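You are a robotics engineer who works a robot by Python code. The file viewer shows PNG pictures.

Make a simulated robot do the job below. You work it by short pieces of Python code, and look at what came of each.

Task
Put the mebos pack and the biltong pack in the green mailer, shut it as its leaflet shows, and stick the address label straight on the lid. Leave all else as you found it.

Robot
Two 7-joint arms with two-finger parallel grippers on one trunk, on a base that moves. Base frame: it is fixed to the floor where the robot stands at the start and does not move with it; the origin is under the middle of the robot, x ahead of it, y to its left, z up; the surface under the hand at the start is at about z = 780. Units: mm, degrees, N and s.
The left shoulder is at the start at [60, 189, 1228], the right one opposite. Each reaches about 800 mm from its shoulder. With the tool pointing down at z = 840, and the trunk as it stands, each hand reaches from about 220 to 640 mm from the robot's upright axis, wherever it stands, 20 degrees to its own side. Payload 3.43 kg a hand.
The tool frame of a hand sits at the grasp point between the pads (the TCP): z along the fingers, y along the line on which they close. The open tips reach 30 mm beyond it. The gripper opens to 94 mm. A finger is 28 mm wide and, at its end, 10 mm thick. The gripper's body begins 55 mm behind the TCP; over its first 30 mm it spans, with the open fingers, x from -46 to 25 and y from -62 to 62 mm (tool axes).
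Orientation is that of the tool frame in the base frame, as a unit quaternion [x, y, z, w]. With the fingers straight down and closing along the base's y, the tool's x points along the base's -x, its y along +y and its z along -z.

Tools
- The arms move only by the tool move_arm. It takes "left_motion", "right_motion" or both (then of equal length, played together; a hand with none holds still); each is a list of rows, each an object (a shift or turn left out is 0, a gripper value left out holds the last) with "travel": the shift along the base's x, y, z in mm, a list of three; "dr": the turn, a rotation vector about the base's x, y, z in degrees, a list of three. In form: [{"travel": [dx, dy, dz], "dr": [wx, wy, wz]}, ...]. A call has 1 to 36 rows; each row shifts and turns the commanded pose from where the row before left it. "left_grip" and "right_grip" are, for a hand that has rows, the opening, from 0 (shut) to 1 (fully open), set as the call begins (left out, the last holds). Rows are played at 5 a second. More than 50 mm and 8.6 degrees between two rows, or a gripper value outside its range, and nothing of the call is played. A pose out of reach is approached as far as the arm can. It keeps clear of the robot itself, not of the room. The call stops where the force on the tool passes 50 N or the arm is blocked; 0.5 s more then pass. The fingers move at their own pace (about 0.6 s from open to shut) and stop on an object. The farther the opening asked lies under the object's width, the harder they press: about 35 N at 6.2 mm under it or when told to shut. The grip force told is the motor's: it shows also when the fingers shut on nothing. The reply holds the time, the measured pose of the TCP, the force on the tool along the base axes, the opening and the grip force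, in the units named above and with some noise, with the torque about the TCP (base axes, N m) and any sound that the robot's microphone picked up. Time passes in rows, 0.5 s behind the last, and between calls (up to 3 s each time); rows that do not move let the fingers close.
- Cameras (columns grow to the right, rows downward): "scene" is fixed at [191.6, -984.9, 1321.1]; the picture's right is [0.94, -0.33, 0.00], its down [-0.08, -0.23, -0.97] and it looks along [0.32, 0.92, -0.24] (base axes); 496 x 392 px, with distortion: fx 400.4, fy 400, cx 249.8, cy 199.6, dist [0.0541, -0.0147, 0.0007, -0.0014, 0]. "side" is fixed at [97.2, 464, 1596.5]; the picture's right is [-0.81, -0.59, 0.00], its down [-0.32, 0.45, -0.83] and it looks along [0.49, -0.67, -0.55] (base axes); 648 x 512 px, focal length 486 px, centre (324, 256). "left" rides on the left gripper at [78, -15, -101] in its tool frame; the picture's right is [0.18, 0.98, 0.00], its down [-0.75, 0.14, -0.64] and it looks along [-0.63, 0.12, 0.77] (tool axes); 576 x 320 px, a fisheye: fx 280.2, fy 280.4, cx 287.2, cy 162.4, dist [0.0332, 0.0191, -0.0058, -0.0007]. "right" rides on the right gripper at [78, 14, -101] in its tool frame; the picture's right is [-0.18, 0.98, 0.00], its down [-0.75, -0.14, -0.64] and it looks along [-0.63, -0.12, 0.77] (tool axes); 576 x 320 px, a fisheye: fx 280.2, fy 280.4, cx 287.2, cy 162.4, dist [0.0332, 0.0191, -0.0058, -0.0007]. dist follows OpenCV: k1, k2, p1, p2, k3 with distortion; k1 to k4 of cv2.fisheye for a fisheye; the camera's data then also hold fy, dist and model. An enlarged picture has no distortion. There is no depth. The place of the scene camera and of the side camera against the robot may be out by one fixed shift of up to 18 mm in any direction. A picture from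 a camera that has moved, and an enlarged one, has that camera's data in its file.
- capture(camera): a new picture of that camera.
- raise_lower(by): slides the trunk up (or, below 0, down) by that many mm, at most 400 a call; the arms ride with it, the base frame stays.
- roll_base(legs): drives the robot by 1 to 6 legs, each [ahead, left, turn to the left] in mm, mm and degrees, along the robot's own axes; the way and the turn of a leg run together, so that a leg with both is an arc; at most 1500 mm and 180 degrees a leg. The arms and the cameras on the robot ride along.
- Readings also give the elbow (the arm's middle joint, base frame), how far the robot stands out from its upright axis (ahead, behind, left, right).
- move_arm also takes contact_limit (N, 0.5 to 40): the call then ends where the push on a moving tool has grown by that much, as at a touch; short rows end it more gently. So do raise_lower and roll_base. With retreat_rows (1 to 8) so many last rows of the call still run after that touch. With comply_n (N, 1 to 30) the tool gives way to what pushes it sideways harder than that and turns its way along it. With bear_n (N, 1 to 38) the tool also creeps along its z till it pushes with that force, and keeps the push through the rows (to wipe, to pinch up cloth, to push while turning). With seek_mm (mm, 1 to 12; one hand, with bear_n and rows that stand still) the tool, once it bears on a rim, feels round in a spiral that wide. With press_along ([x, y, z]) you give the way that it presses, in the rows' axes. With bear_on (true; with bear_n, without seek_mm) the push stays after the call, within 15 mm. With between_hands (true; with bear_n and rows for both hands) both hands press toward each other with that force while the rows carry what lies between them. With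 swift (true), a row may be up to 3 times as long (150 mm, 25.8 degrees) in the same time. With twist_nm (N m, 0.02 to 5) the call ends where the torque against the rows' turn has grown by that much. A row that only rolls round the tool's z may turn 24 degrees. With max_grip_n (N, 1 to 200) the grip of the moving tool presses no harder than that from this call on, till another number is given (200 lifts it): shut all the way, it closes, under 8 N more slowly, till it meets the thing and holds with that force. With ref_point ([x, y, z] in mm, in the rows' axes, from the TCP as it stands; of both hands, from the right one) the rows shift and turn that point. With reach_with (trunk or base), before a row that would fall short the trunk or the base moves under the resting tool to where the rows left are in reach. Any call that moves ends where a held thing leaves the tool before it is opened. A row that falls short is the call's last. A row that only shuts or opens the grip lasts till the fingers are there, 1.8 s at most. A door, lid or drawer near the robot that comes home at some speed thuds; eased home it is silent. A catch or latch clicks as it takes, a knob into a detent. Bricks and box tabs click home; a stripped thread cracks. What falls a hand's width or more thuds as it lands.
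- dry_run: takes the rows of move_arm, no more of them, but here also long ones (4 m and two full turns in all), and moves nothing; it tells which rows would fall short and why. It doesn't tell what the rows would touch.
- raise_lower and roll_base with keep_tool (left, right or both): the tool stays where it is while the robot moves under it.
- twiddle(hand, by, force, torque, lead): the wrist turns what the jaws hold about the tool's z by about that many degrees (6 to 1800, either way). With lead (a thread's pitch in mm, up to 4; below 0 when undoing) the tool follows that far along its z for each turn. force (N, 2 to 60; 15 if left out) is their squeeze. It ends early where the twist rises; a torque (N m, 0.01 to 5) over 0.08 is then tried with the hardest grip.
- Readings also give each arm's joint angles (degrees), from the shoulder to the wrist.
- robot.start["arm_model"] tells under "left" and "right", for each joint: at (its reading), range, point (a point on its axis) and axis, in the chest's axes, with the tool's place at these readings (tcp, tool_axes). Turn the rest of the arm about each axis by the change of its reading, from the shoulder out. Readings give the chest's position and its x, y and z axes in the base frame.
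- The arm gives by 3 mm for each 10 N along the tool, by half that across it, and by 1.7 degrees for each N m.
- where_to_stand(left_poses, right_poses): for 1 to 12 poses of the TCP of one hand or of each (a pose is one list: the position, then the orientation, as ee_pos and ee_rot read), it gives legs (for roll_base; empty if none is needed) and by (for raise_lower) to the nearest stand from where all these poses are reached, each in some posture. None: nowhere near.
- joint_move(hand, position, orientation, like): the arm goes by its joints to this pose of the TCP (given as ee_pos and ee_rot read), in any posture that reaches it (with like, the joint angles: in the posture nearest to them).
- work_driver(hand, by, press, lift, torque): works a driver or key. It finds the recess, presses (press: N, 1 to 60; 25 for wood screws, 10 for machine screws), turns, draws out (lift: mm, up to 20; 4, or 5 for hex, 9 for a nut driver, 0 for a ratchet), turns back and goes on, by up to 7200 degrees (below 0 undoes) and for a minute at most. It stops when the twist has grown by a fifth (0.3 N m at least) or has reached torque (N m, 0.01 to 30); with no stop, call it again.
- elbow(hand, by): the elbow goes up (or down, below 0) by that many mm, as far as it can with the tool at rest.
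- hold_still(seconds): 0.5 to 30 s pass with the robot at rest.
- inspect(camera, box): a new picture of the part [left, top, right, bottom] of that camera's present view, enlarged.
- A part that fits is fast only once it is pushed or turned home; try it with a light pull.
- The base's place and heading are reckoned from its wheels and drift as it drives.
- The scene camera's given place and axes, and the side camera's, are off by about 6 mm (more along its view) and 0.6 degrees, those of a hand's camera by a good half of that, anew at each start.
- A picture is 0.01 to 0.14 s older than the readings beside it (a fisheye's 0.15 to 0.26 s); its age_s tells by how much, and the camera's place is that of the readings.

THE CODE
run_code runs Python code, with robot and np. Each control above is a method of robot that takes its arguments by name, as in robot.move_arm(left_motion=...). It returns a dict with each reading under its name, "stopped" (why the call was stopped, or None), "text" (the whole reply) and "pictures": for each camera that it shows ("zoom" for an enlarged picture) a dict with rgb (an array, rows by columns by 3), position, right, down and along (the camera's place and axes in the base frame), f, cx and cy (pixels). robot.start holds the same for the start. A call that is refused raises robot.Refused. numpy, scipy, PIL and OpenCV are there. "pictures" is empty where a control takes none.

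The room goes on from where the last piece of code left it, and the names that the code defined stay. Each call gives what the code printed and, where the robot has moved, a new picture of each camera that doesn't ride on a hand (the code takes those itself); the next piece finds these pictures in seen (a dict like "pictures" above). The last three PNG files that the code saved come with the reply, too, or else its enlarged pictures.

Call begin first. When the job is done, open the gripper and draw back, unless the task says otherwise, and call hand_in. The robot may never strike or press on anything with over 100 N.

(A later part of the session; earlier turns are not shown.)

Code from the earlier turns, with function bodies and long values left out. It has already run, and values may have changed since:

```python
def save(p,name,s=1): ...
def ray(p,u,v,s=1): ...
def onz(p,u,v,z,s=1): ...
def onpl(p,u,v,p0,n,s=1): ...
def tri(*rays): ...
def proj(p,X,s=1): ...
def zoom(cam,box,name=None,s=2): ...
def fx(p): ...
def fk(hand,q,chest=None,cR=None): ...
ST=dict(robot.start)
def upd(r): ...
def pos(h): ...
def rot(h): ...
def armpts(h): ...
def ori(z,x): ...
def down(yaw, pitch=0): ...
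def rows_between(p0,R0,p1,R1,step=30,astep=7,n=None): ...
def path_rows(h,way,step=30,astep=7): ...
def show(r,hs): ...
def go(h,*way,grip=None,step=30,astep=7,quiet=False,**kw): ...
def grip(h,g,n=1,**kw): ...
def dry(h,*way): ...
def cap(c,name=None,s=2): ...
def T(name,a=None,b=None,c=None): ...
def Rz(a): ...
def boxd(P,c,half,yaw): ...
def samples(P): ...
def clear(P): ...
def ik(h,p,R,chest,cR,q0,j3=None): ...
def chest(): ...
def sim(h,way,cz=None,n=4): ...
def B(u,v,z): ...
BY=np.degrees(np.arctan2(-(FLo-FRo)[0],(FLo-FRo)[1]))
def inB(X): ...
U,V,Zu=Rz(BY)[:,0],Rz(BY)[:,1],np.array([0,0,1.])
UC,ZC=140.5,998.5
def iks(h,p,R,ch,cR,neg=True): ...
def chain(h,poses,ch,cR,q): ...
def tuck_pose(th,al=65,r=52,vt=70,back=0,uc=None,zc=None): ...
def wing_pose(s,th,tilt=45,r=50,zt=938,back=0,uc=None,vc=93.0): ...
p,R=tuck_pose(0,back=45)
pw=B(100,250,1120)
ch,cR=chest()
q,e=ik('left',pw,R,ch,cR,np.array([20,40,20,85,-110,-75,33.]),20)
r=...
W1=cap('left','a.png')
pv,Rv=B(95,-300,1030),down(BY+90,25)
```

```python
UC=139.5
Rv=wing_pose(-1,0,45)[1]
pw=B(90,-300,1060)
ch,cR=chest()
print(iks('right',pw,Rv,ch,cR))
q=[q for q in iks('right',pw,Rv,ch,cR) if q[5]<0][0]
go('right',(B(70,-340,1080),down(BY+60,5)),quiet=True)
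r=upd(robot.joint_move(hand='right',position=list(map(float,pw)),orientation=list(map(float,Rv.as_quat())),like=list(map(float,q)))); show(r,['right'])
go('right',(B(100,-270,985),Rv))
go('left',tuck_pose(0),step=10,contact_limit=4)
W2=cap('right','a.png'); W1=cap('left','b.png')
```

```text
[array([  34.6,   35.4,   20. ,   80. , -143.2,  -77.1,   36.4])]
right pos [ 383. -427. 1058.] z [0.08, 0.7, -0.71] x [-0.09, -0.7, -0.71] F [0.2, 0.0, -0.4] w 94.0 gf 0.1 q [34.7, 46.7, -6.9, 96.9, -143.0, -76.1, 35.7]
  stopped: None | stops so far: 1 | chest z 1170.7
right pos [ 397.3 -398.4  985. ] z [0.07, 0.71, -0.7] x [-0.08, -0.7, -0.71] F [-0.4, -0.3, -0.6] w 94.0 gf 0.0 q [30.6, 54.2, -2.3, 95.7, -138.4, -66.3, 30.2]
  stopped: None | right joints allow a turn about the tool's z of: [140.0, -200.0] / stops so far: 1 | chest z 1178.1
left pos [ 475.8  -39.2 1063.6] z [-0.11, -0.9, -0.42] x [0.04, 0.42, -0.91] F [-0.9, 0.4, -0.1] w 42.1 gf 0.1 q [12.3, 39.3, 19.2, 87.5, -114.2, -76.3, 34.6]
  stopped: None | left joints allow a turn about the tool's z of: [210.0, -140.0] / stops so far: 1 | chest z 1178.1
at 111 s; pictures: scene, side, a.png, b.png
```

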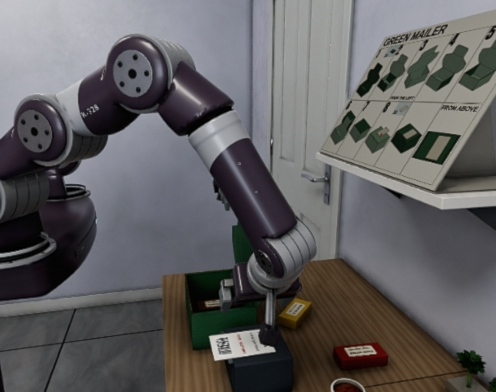

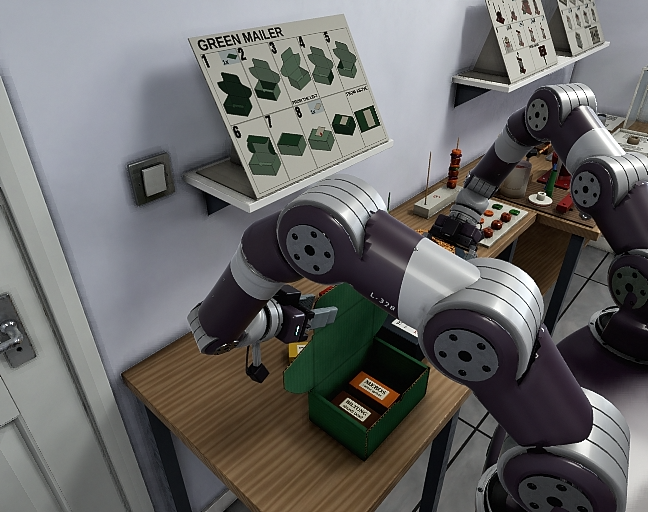

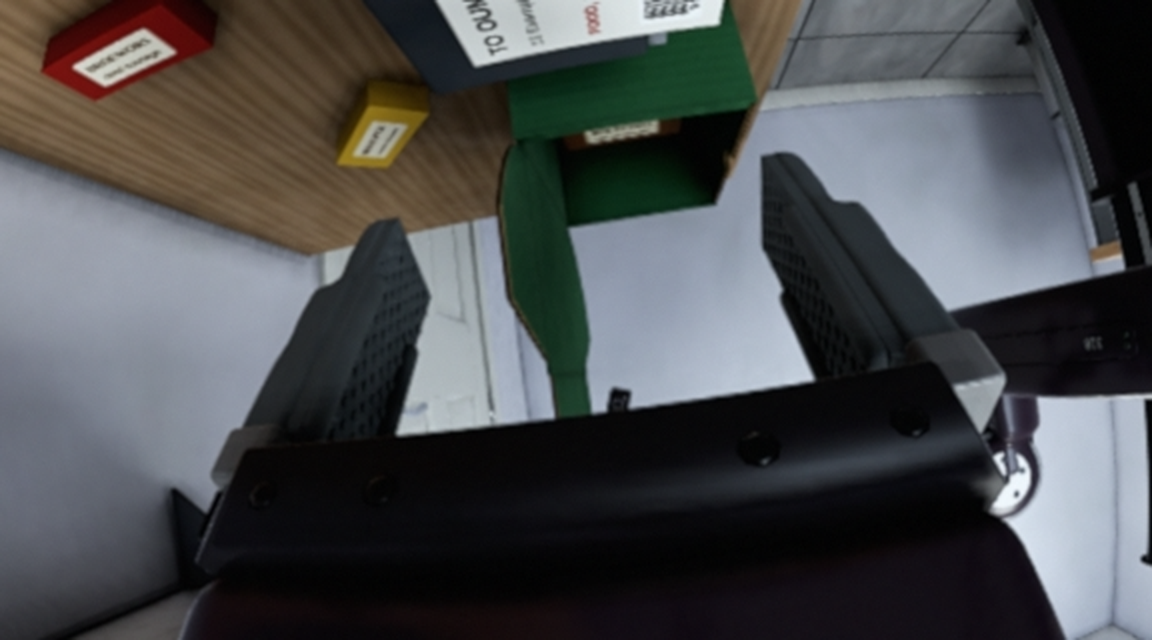

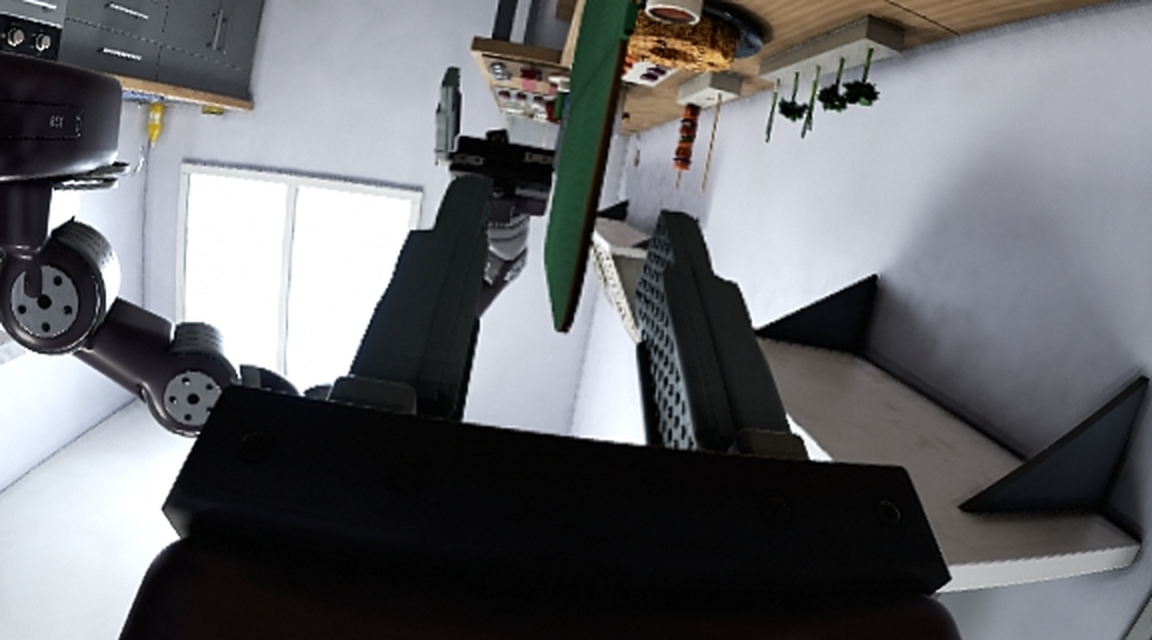

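```python
grip('left',0.015,n=4,max_grip_n=8)
def arc(h,fn,a0,a1,da=5,**kw):
    n=int(np.ceil(abs(a1-a0)/da))
    return go(h,*[fn(a) for a in np.linspace(a0,a1,n+1)[1:]],step=40,astep=8.4,**kw)
r=arc('left',tuck_pose,0,60,4); print(r['left_moment'])
W2=cap('right','a.png'); W1=cap('left','b.png')
```

```text
left pos [ 476.5  -35.9 1063.2] z [-0.1, -0.9, -0.42] x [0.04, 0.42, -0.91] F [-0.3, 0.3, 0.6] w 2.3 gf 5.7 q [12.4, 39.1, 19.2, 87.6, -114.2, -76.2, 34.4]
  stopped: None | left joints allow a turn about the tool's z of: [210.0, -140.0] / stops so far: 1 | chest z 1178.1
left pos [ 420.8  -32.6 1030.8] z [0.26, -0.94, -0.22] x [0.83, 0.33, -0.46] F [-1.4, 0.1, 0.3] w 3.5 gf 8.7 q [17.3, 27.3, 43.9, 100.2, -87.5, -77.1, -53.2]
  stopped: None | left joints allow a turn about the tool's z of: [140.0, -230.0] / stops so far: 1 | chest z 1178.1
[0.09, 0.27, -0.06]
at 117 s; pictures: scene, side, a.png, b.png
```

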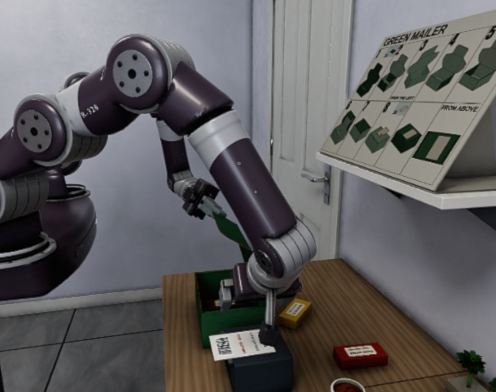

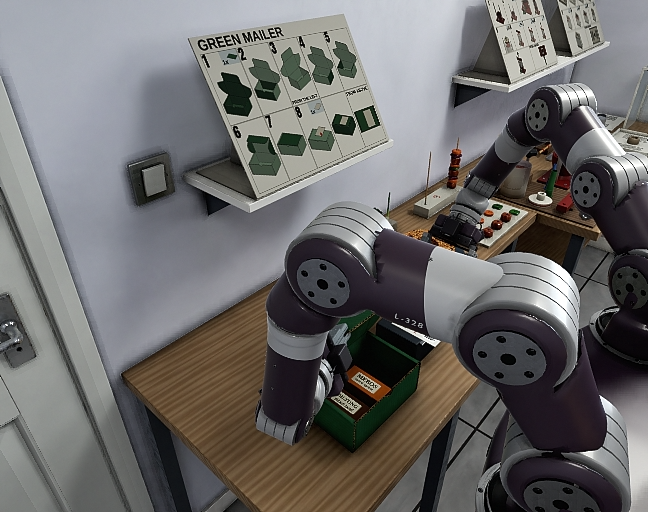

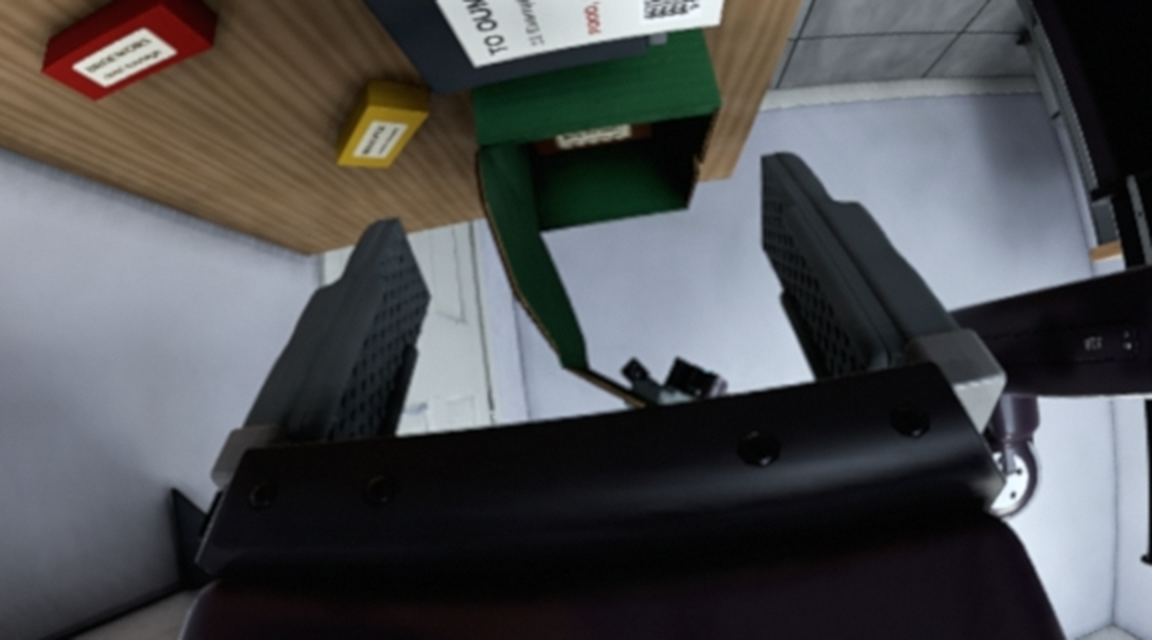

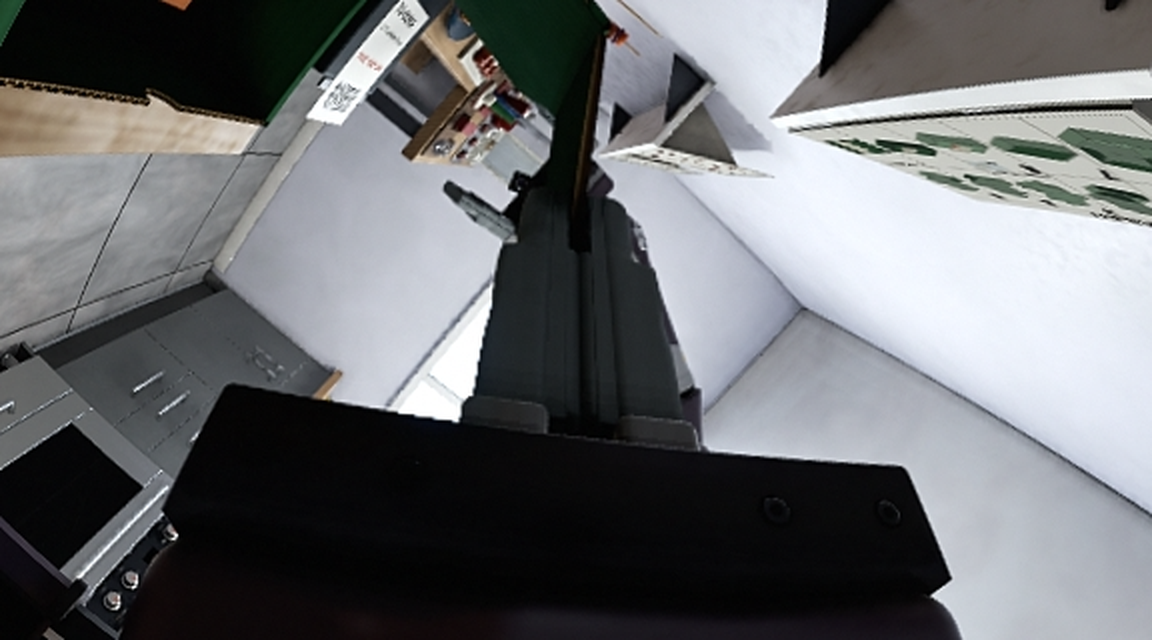

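```python
for n,a,b in [('FR',(756,101),(720,103)),('BR',(513,138),(477,146)),('FL',(717,204),(689,209)),('BL',(568,226),(541,233))]:
    print(n,inB(onz(W2,*a,865,2)),inB(onz(W2,*b,865,2)))
print('lid top R',inB(onpl(W2,566,368,B(0,-94,0),V,2)))
print('yellow',[inB(onz(W2,*c,804,2)) for c in [(429,113),(369,105),(338,165),(388,167)]])
print('printer',[inB(onz(W2,*c,851,2)) for c in [(437,92),(650,50)]])
r=upd(robot.hold_still(seconds=2)); print(r['left_force'],r['left_moment'],r['right_force'],r['right_moment'])
```

```text
FR [   2.3 -108.5  865. ] [  23.6 -111.1  865. ]
BR [ 141.  -108.1  865. ] [ 162.6 -107.2  865. ]
FL [  0.3  95.9 865. ] [ 26.   99.8 865. ]
BL [137.6  95.3 865. ] [164.4 103.9 865. ]
lid top R [129.8 -94.  996.3]
yellow [array([210.6, -50.8, 804. ]), array([242.7, -82.2, 804. ]), array([311.4,  -5.3, 804. ]), array([277.6,  22.8, 804. ])]
printer [array([ 169.6, -152.1,  851. ]), array([  60.6, -153. ,  851. ])]
[-0.3, 0.3, 0.1] [0.05, 0.23, -0.04] [0.8, -0.4, 0.0] [0.01, 0.01, 0.0]
at 119 s; pictures: scene, side
```

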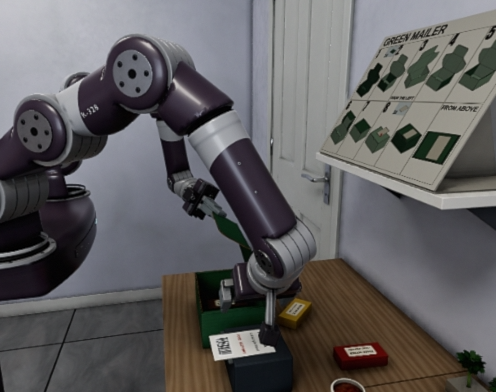

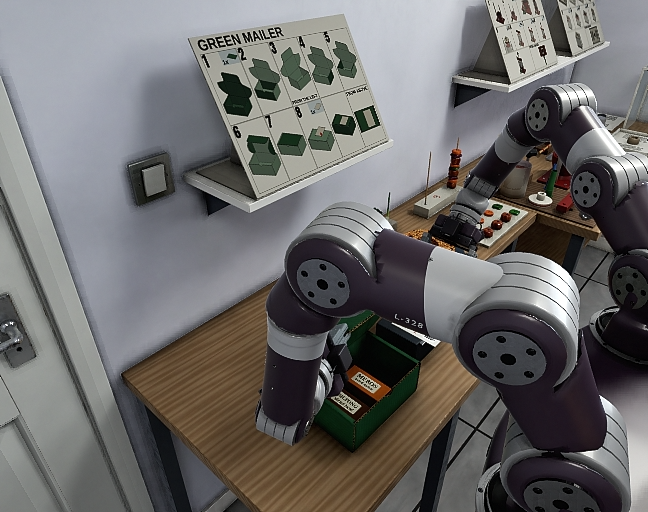

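```python
def fm(h,sec=1):
    r=upd(robot.hold_still(seconds=sec)); F=np.array(r[h+'_force']);M=np.array(r[h+'_moment'])
    return F@Rz(BY),np.round(M@Rz(BY),3).tolist(),r[h+'_gripper_width']
prev=60
for a in (48,36,24,12):
    arc('left',tuck_pose,prev,a,4,quiet=True); prev=a
    print(a,*fm('left'))
    if abs(ST['left_moment'][1])<0.03: break
grip('left',0.4,n=3)
W2=cap('right','a.png'); W1=cap('left','b.png')
```

```text
48 [0.1 0.4 0.4] [0.049, 0.096, 0.03] 2.6
36 [-0.1  0.3  0.1] [0.035, 0.044, 0.02] 2.4
24 [-0.5 -0.4  3.1] [-0.014, -0.143, 0.04] 2.8
12 [ 0.6 -0.3  0.5] [0.026, -0.047, 0.02] 2.7
left pos [ 463.3  -35.6 1063.7] z [-0.02, -0.91, -0.42] x [0.23, 0.4, -0.88] F [-0.1, 0.1, 0.7] w 37.7 gf 0.1 q [13.2, 34.4, 24.1, 92.6, -108.9, -72.3, 16.9]
  stopped: None | left joints allow a turn about the tool's z of: [200.0, -150.0] / stops so far: 1 | chest z 1187.0
at 128 s; pictures: scene, side, a.png, b.png
```

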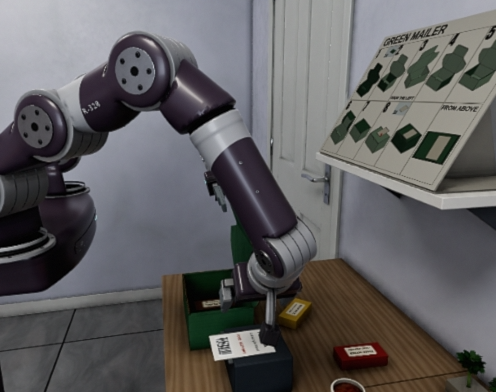

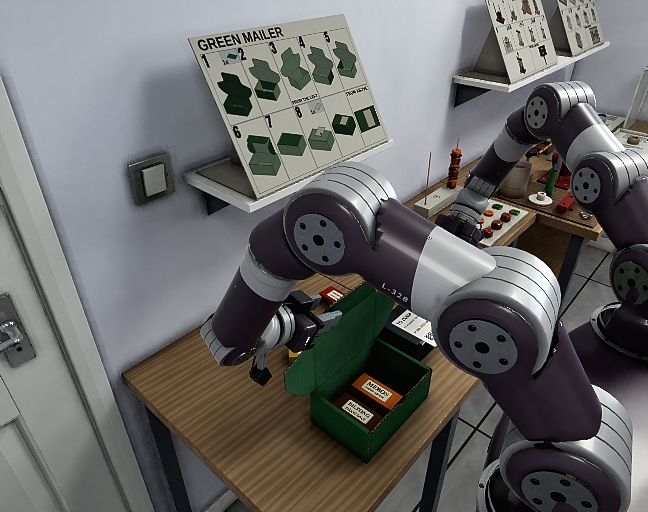

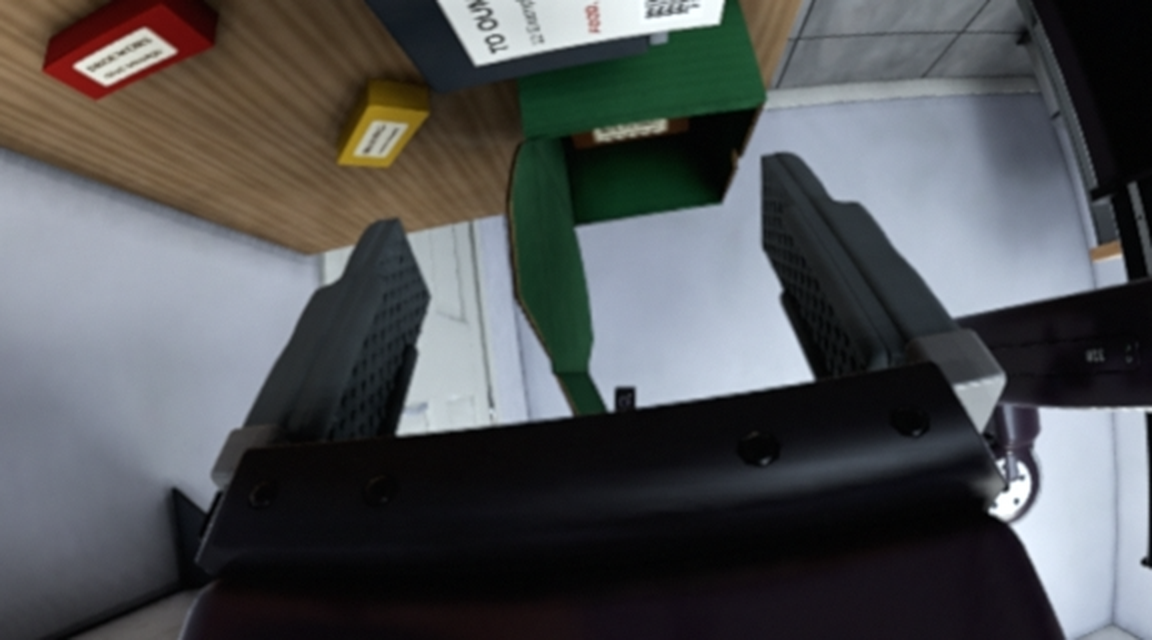

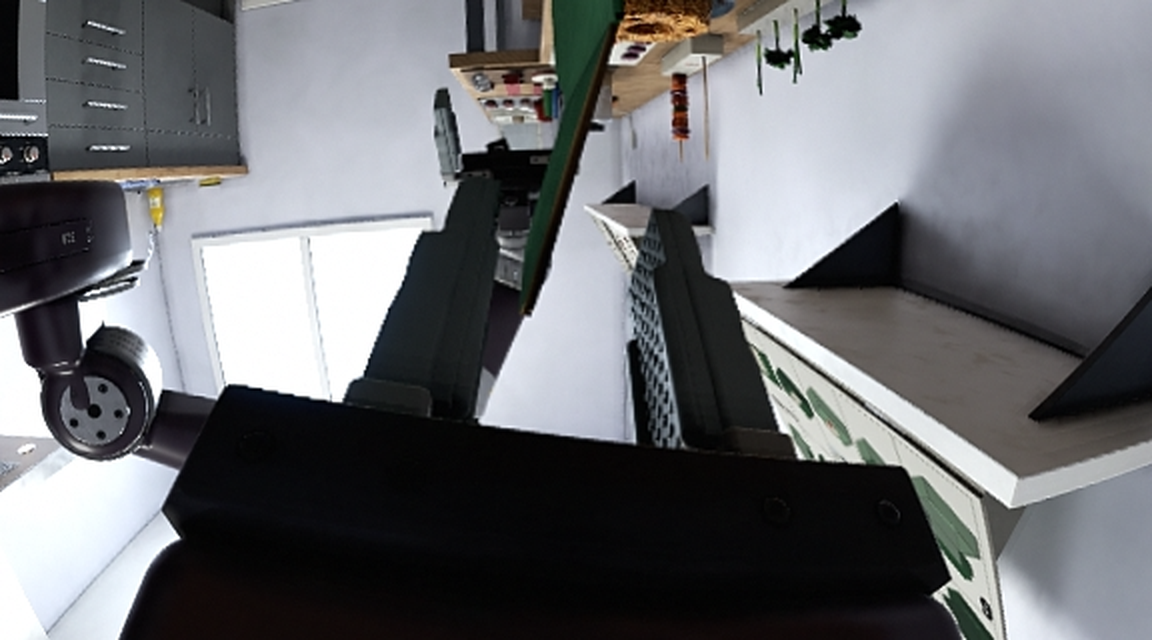

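```python
for n,b in [('FR',(766,99)),('BR',(523,137)),('FL',(722,203)),('BL',(574,225))]: print(n,inB(onz(W2,*b,865,2)))
for c in [(528,312),(566,200),(606,60)]: print(inB(onpl(W1,*c,B(0,88.5,0),V,2)))
go('right',(B(20,-220,985),wing_pose(-1,45,50)[1]),(B(-10,-101,925),down(BY,35)),grip=0.4,step=25)
W2=cap('right','a.png')
```

```text
FR [  -3.2 -109.2  865. ]
BR [ 136.  -106.3  865. ]
FL [ -4.1  96.1 865. ]
BL [132.5  96.4 865. ]
[ 114.2   88.5 1066.4]
[ 124.8   88.5 1039.6]
[ 135.6   88.5 1006.3]
right pos [ 304.6 -214.6  924.9] z [0.56, -0.07, -0.82] x [-0.82, 0.09, -0.57] F [-0.2, -0.3, -0.3] w 38.0 gf 0.0 q [-29.5, 26.2, 36.8, 133.9, 21.9, -49.9, 10.3]
  stopped: None | right joints allow a turn about the tool's z of: [180.0, -180.0] / stops so far: 1 | chest z 1180.3
at 132 s; pictures: scene, side, a.png
```

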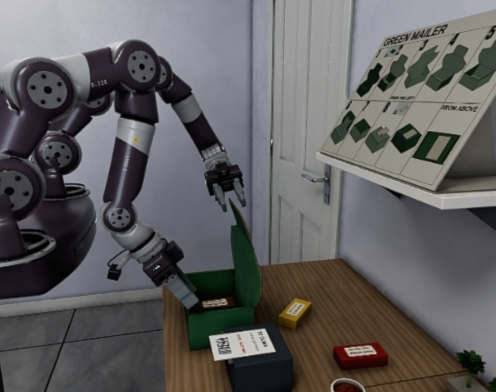

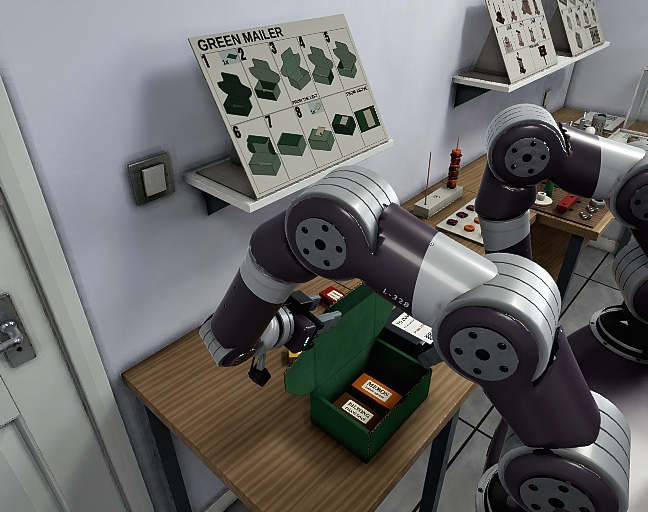

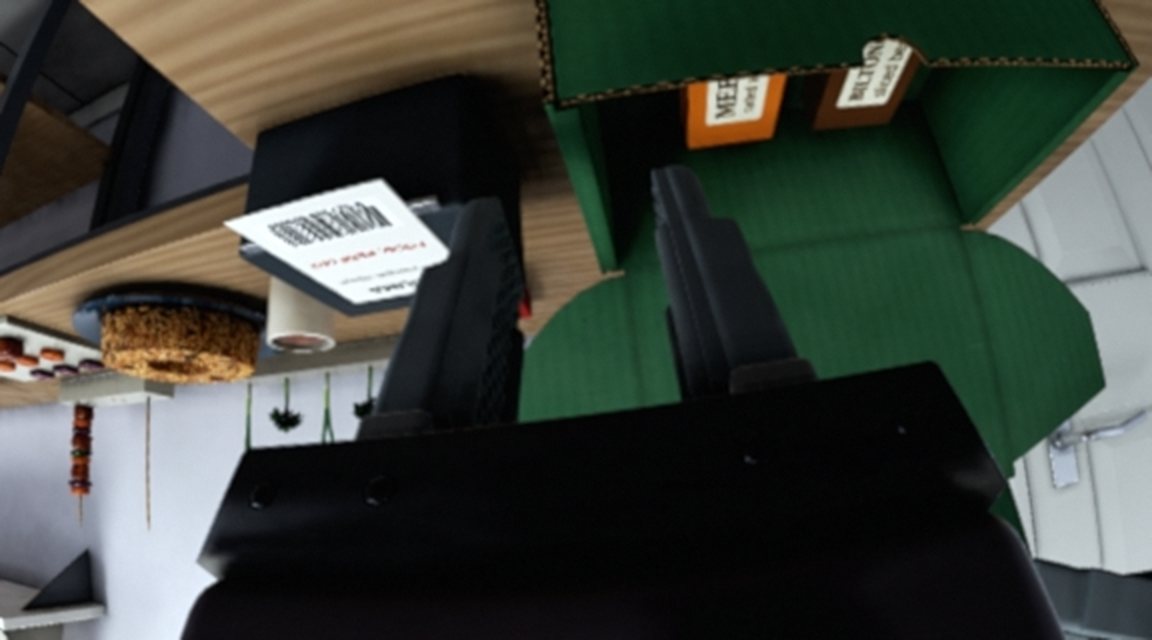

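```python
for n,b in [('FR outer',(542,103)),('FR inner',(579,110)),('BR outer',(603,273)),('BR inner',(617,270)),('FL',(1139,66)),('BL',(975,229)),('hinge',(850,236))]: print(n,inB(onz(W2,*b,865,2)))
print('label',[inB(onz(W2,*b,853,2)) for b in [(224,222),(384,179),(356,303)]])
```

```text
FR outer [  -9.7 -101.3  865. ]
FR inner [ -3.6 -91.8 865. ]
BR outer [127.8 -98.9 865. ]
BR inner [126.5 -91.7 865. ]
FL [-10.5 104.7 865. ]
BL [132.7 108.8 865. ]
hinge [121.9  27.  865. ]
label [array([  29.2, -245.4,  853. ]), array([  28.7, -167.9,  853. ]), array([ 145.5, -245.6,  853. ])]
at 132 s; pictures: none, as the robot has not moved
```

```python
def toolcam(h):
    p=cap(h); r=upd(robot.hold_still(seconds=0.5)); Rm=rot(h).as_matrix(); q=dict(p)
    q['position']=(np.array(p['position'])-pos(h))@Rm
    for k in('right','down','along'): q[k]=np.array(p[k])@Rm
    return q
TC={h:toolcam(h) for h in('left','right')}
for h in TC: print(h,TC[h]['position'])
print('right',[onpl(TC['right'],*c,[0,0,30],[0,0,1],2) for c in [(762,157),(398,219),(763,246),(430,297),(653,170),(497,199)]])
print('left',[onpl(TC['left'],*c,[0,0,30],[0,0,1],2) for c in [(391,165),(752,230),(391,255),(720,307)]])
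```

```text
left [  78.   -13.5 -101. ]
right [  76.9   14.1 -100.9]
right [array([15.8, 51.3, 30. ]), array([ 15.5, -46.4,  30. ]), array([-11.6,  51.5,  30. ]), array([-11.7, -46.4,  30. ]), array([16.2, 22.8, 30. ]), array([ 15.4, -18.1,  30. ])]
left [array([ 14.3, -49.5,  30. ]), array([13. , 48.7, 30. ]), array([-13.8, -49.4,  30. ]), array([-14.5,  48.9,  30. ])]
at 133 s; pictures: scene, side
```

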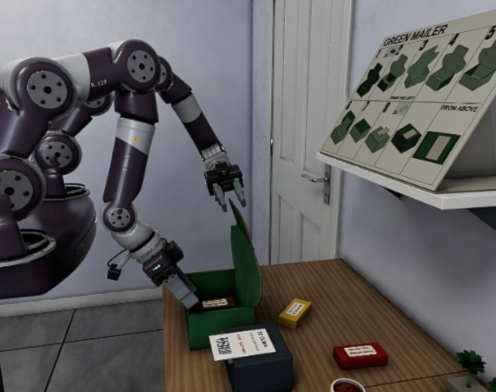

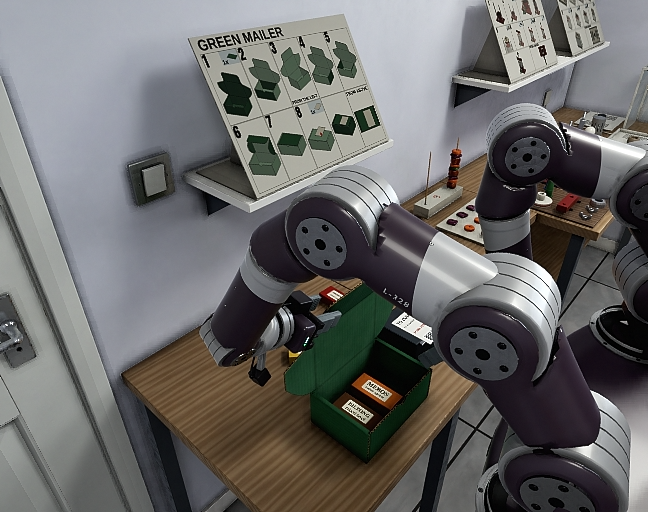

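```python
def fixc(p,c):
    if c=='right':
        p=dict(p); p['position']=np.array(p['position'])+rot('right').apply([-2,-2.4,0])
    return p
def cap(c,name=None,s=2):
    p=fixc(robot.capture(camera=c)['pictures'][c],c)
    if name: save(p,name,s)
    return p
def zoom(cam,box,name=None,s=2):
    p=fixc(robot.inspect(camera=cam,box=box)['pictures']['zoom'],cam)
    if name: save(p,name,s)
    return p
Rh=down(BY,35); zt=Rh.apply([0,0,1])
go('right',(B(36,-99.5,843)-30*zt,Rh),step=12,contact_limit=4)
grip('right',0,n=4,max_grip_n=20)
print(fm('right'))
W2=cap('right','a.png'); W1=cap('left','b.png')
```

```text
right pos [ 334.5 -222.9  867.1] z [0.56, -0.07, -0.82] x [-0.82, 0.1, -0.57] F [0.3, -0.3, -0.1] w 38.0 gf 0.1 q [-24.2, 38.4, 39.6, 120.8, 17.4, -52.3, 9.8]
  stopped: None | right joints allow a turn about the tool's z of: [160.0, -180.0] / stops so far: 1 | chest z 1180.3
right pos [ 334.2 -223.3  867.4] z [0.57, -0.07, -0.82] x [-0.81, 0.1, -0.57] F [0.3, 0.4, 3.1] w 13.2 gf 18.0 q [-24.0, 38.3, 39.8, 120.8, 17.1, -52.9, 10.1]
  stopped: None | right joints allow a turn about the tool's z of: [160.0, -180.0] / stops so far: 1 | chest z 1179.8
(array([1.5, 0.3, 2.1]), [0.034, -0.036, 0.01], 13.2)
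at 140 s; pictures: scene, side, a.png, b.png
```

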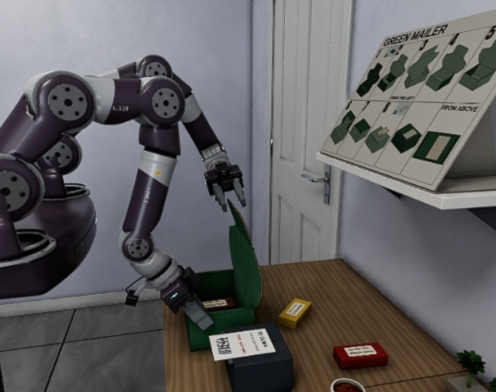

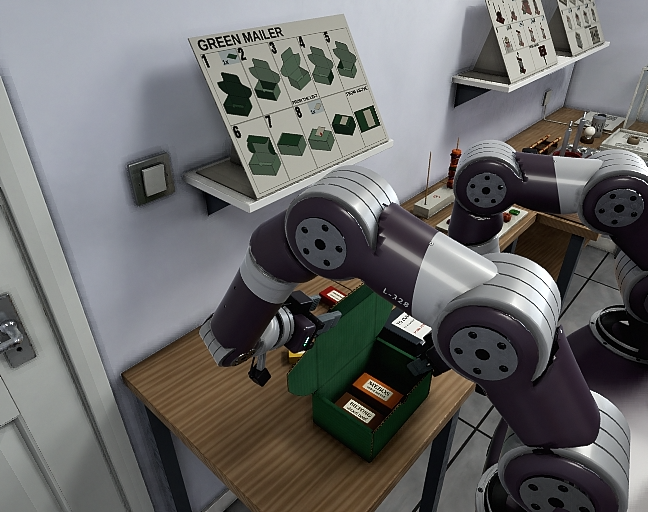

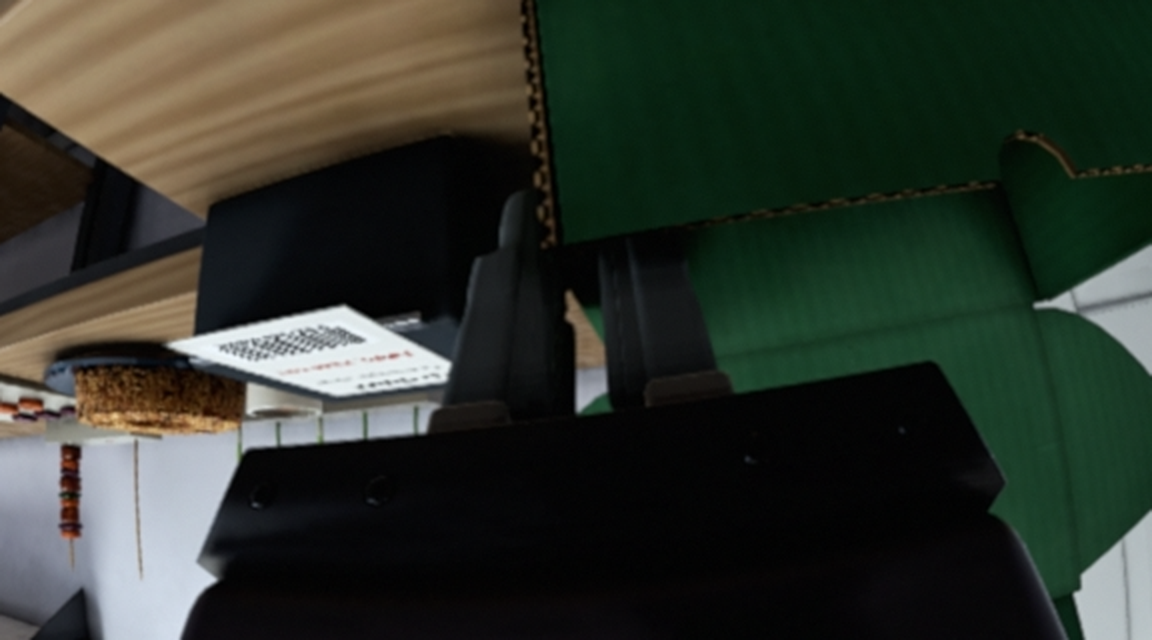

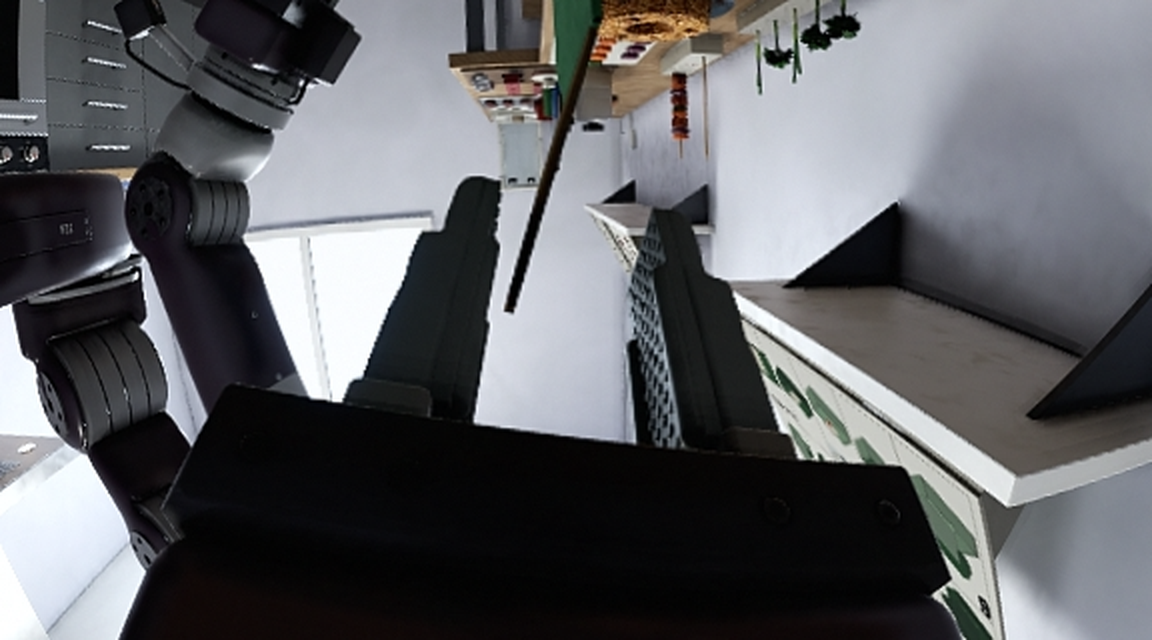

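```python
E=np.array([inB(onpl(W1,*c,B(0,88.5,0),V,2)) for c in [(510,312),(548,180),(590,45)]]); print(E)
sl=np.polyfit(E[:,2],E[:,0],1); th0=-np.degrees(np.arctan(sl[0])); UC=np.polyval(sl,ZC); print(th0,UC)
tp=lambda t,back=0: tuck_pose(t,vt=62,r=50,back=back)
go('left',tp(th0),step=5,contact_limit=5)
grip('left',0,n=4,max_grip_n=22)
print(fm('left'))
r=arc('left',tp,th0,60,4,quiet=True); print(fm('left'),ST['right_force'])
r=arc('left',tp,60,90,4); print(fm('left'),ST['right_force'])
W2=cap('right','a.png'); W1=cap('left','b.png')
```

```text
[[ 111.2   88.5 1067.4]
 [ 122.2   88.5 1035.4]
 [ 133.6   88.5 1002.9]]
19.092677162665694 135.05891782041812
left pos [ 449.8  -45.9 1056.7] z [0.03, -0.92, -0.4] x [0.34, 0.38, -0.86] F [-0.4, 0.5, 0.6] w 37.7 gf 0.1 q [12.2, 30.9, 27.5, 96.5, -103.6, -70.4, 5.9]
  stopped: None | left joints allow a turn about the tool's z of: [190.0, -170.0] / stops so far: 1 | chest z 1179.8
left pos [ 449.3  -46.2 1056.8] z [0.03, -0.92, -0.39] x [0.34, 0.38, -0.86] F [-0.3, 0.1, 0.0] w 6.1 gf 26.2 q [12.2, 30.9, 27.6, 96.6, -103.4, -70.7, 5.7]
  stopped: None | left joints allow a turn about the tool's z of: [190.0, -170.0] / stops so far: 1 | chest z 1179.8
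(array([-0.4, -0.6,  0.3]), [-0.052, 0.014, -0.04], 6.1)
(array([-1. , -5. ,  0.7]), [0.031, 0.165, 0.2], 6.1) [1.4, 4.5, 4.5]
left pos [408.7 -40.1 998.9] z [0.31, -0.95, 0.0] x [0.95, 0.31, 0.01] F [-0.6, -6.0, 2.7] w 6.1 gf 26.4 q [16.7, 36.2, 55.1, 88.9, -82.1, -89.9, -90.7]
  stopped: None | left joints allow a turn about the tool's z of: [90.0, -270.0] / stops so far: 1 | chest z 1180.8
(array([-1. , -6.7,  3.3]), [-0.003, -0.061, 0.0], 6.1) [1.8, 5.2, 4.5]
at 151 s; pictures: scene, side, a.png, b.png
```

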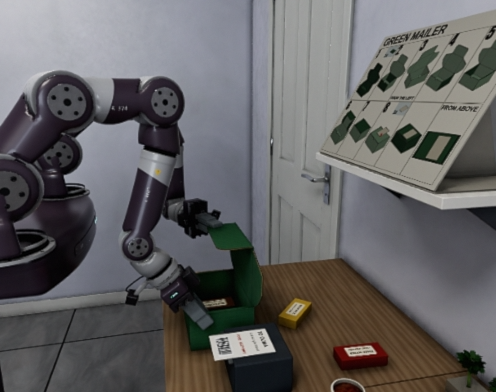

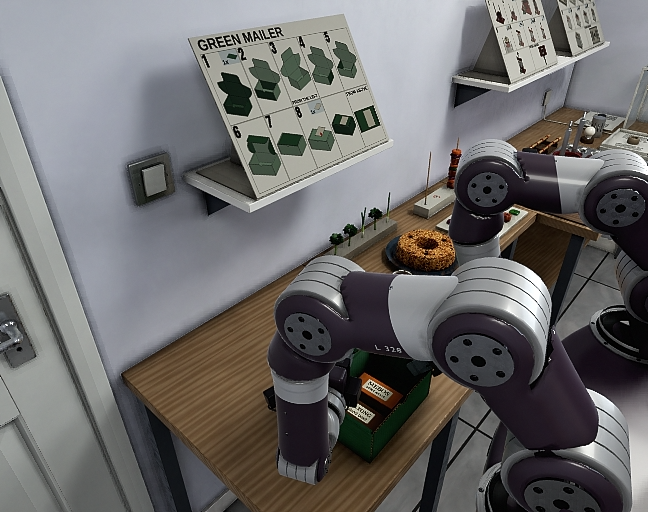

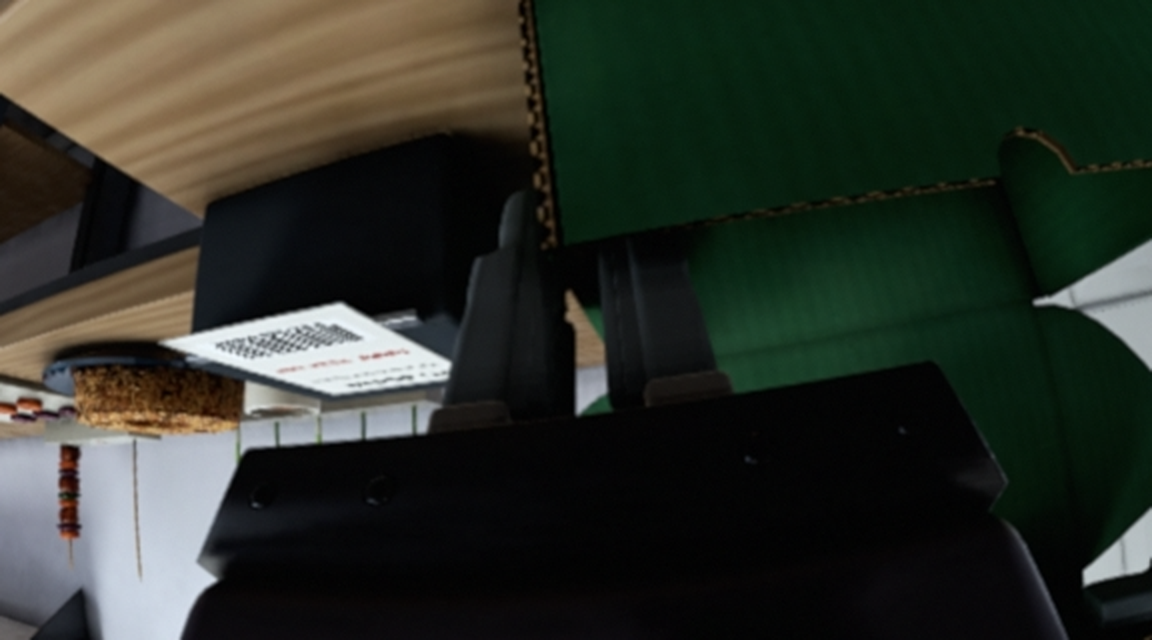

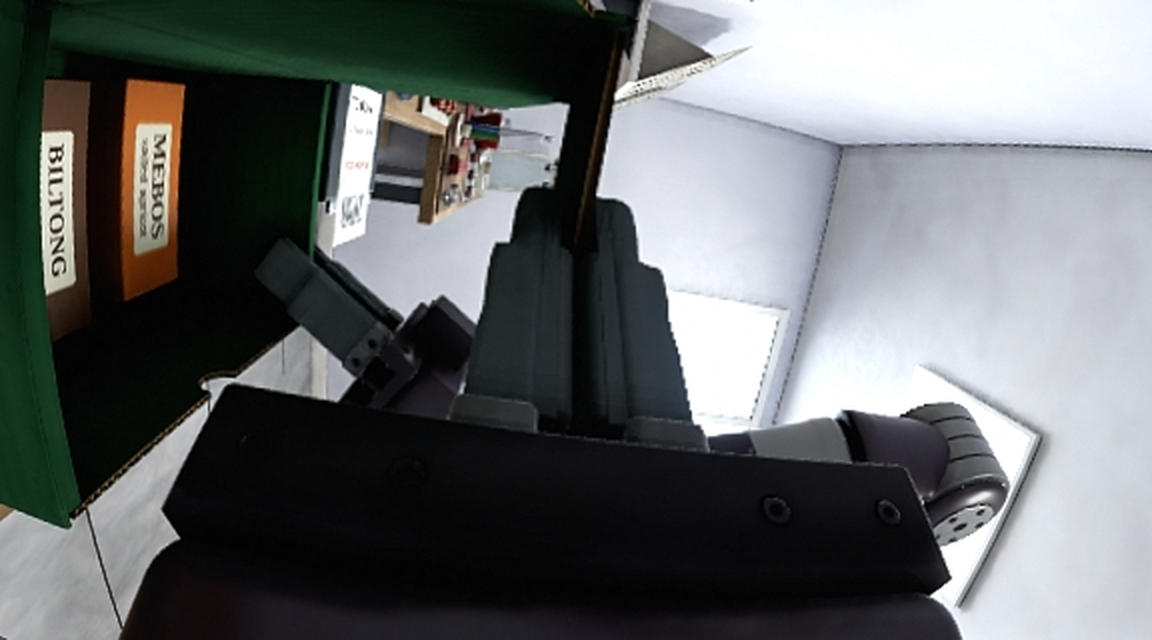

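```python
tp=lambda t,back=0: tuck_pose(t,vt=59.5,r=50,back=back)
r=arc('left',tp,90,110,4,quiet=True); print(fm('left'),ST['right_force'])
r=arc('left',tp,110,130,4); print(fm('left'),ST['right_force'])
W1=cap('left','b.png')
r=arc('left',tp,130,112,4); print(fm('left'),ST['right_force'])
grip('left',0.3,n=4)
W3=cap('left','c.png')
```

```text
(array([-1.1, -8.5,  3.9]), [0.04, -0.086, 0.07], 6.3) [2.0, 5.8, 4.8]
left pos [422.1 -41.3 959.6] z [0.21, -0.94, 0.28] x [0.73, 0.34, 0.58] F [-1.9, -5.2, 5.7] w 5.8 gf 25.5 q [14.9, 57.4, 56.6, 62.0, -84.3, -105.9, -123.5]
  stopped: None | left joints allow a turn about the tool's z of: [60.0, -300.0] / stops so far: 1 | chest z 1180.8
(array([-0.7, -5.2,  5. ]), [0.003, -0.11, 0.05], 5.8) [1.6, 3.8, 2.2]
left pos [418.  -41.5 973.7] z [0.29, -0.94, 0.16] x [0.88, 0.32, 0.34] F [-1.0, -3.4, 4.5] w 5.8 gf 24.7 q [15.8, 47.4, 57.9, 74.1, -82.4, -99.1, -109.8]
  stopped: None | left joints allow a turn about the tool's z of: [70.0, -290.0] / stops so far: 1 | chest z 1180.7
(array([-1.5, -3.7,  5.1]), [-0.038, -0.196, 0.23], 5.8) [1.7, 5.6, 0.6]
left pos [416.9 -41.8 974.8] z [0.29, -0.94, 0.16] x [0.88, 0.33, 0.34] F [-1.2, -0.1, 0.1] w 28.0 gf 0.2 q [15.6, 47.1, 58.2, 74.5, -82.1, -99.4, -110.1]
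  stopped: None | left joints allow a turn about the tool's z of: [70.0, -290.0] / stops so far: 1 | chest z 1180.3
at 160 s; pictures: scene, side, b.png, c.png
```

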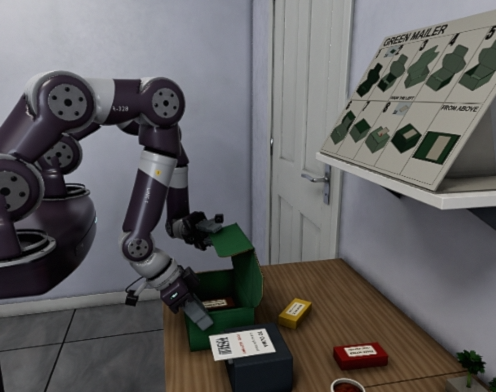

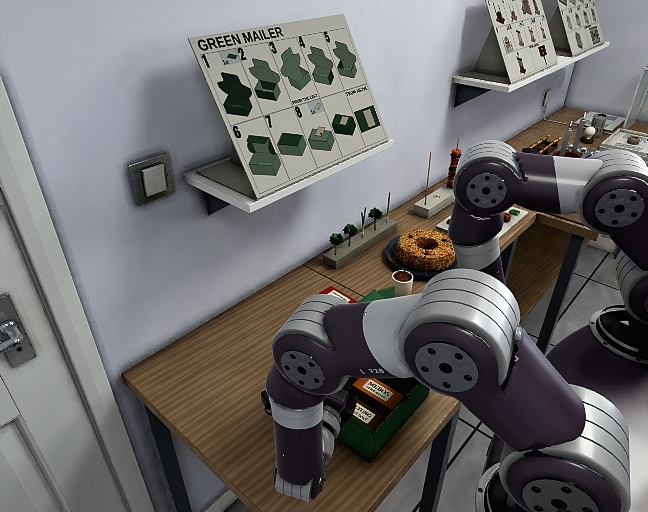

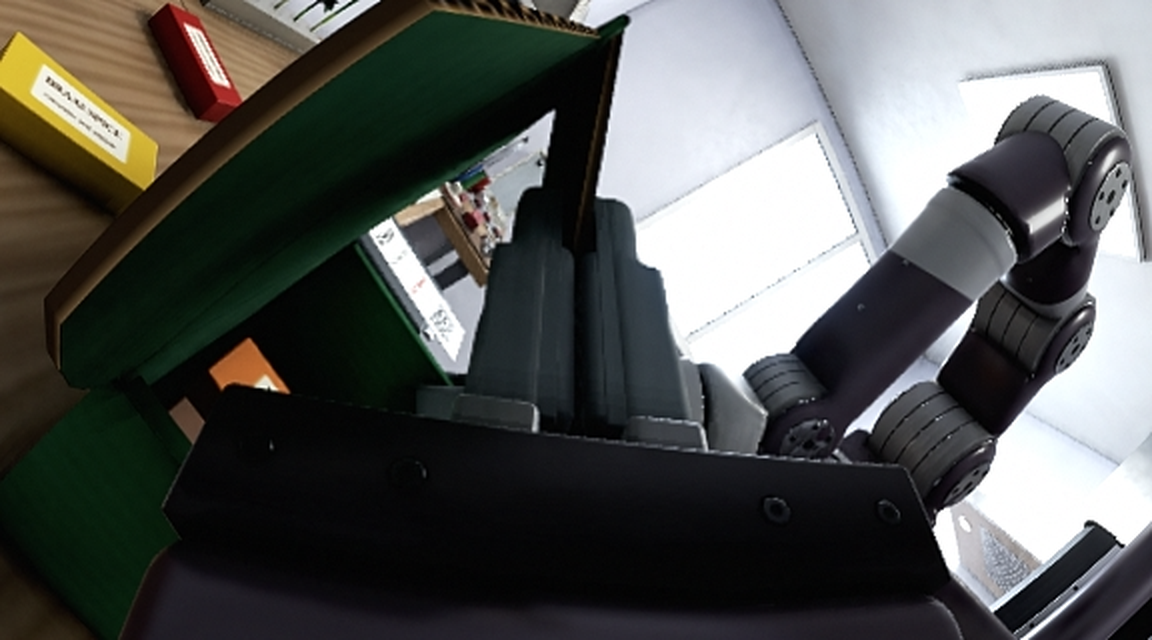

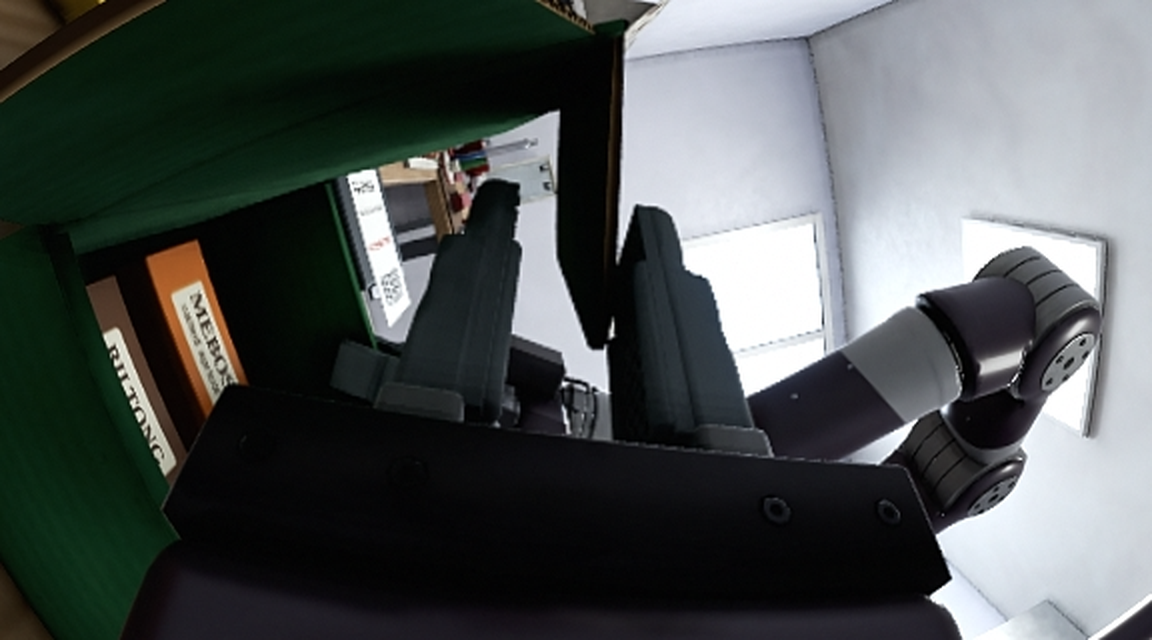

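```python
grip('left',0.6,n=3)
upd(robot.hold_still(seconds=4))
W3=cap('left','c.png')
```

```text
left pos [417.2 -41.5 974.4] z [0.29, -0.94, 0.17] x [0.88, 0.33, 0.34] F [-0.2, 0.4, 0.1] w 56.2 gf 0.0 q [15.7, 47.2, 58.2, 74.4, -82.1, -99.4, -110.0]
  stopped: None | left joints allow a turn about the tool's z of: [70.0, -290.0] / stops so far: 1 | chest z 1180.3
at 165 s; pictures: scene, side, c.png
```

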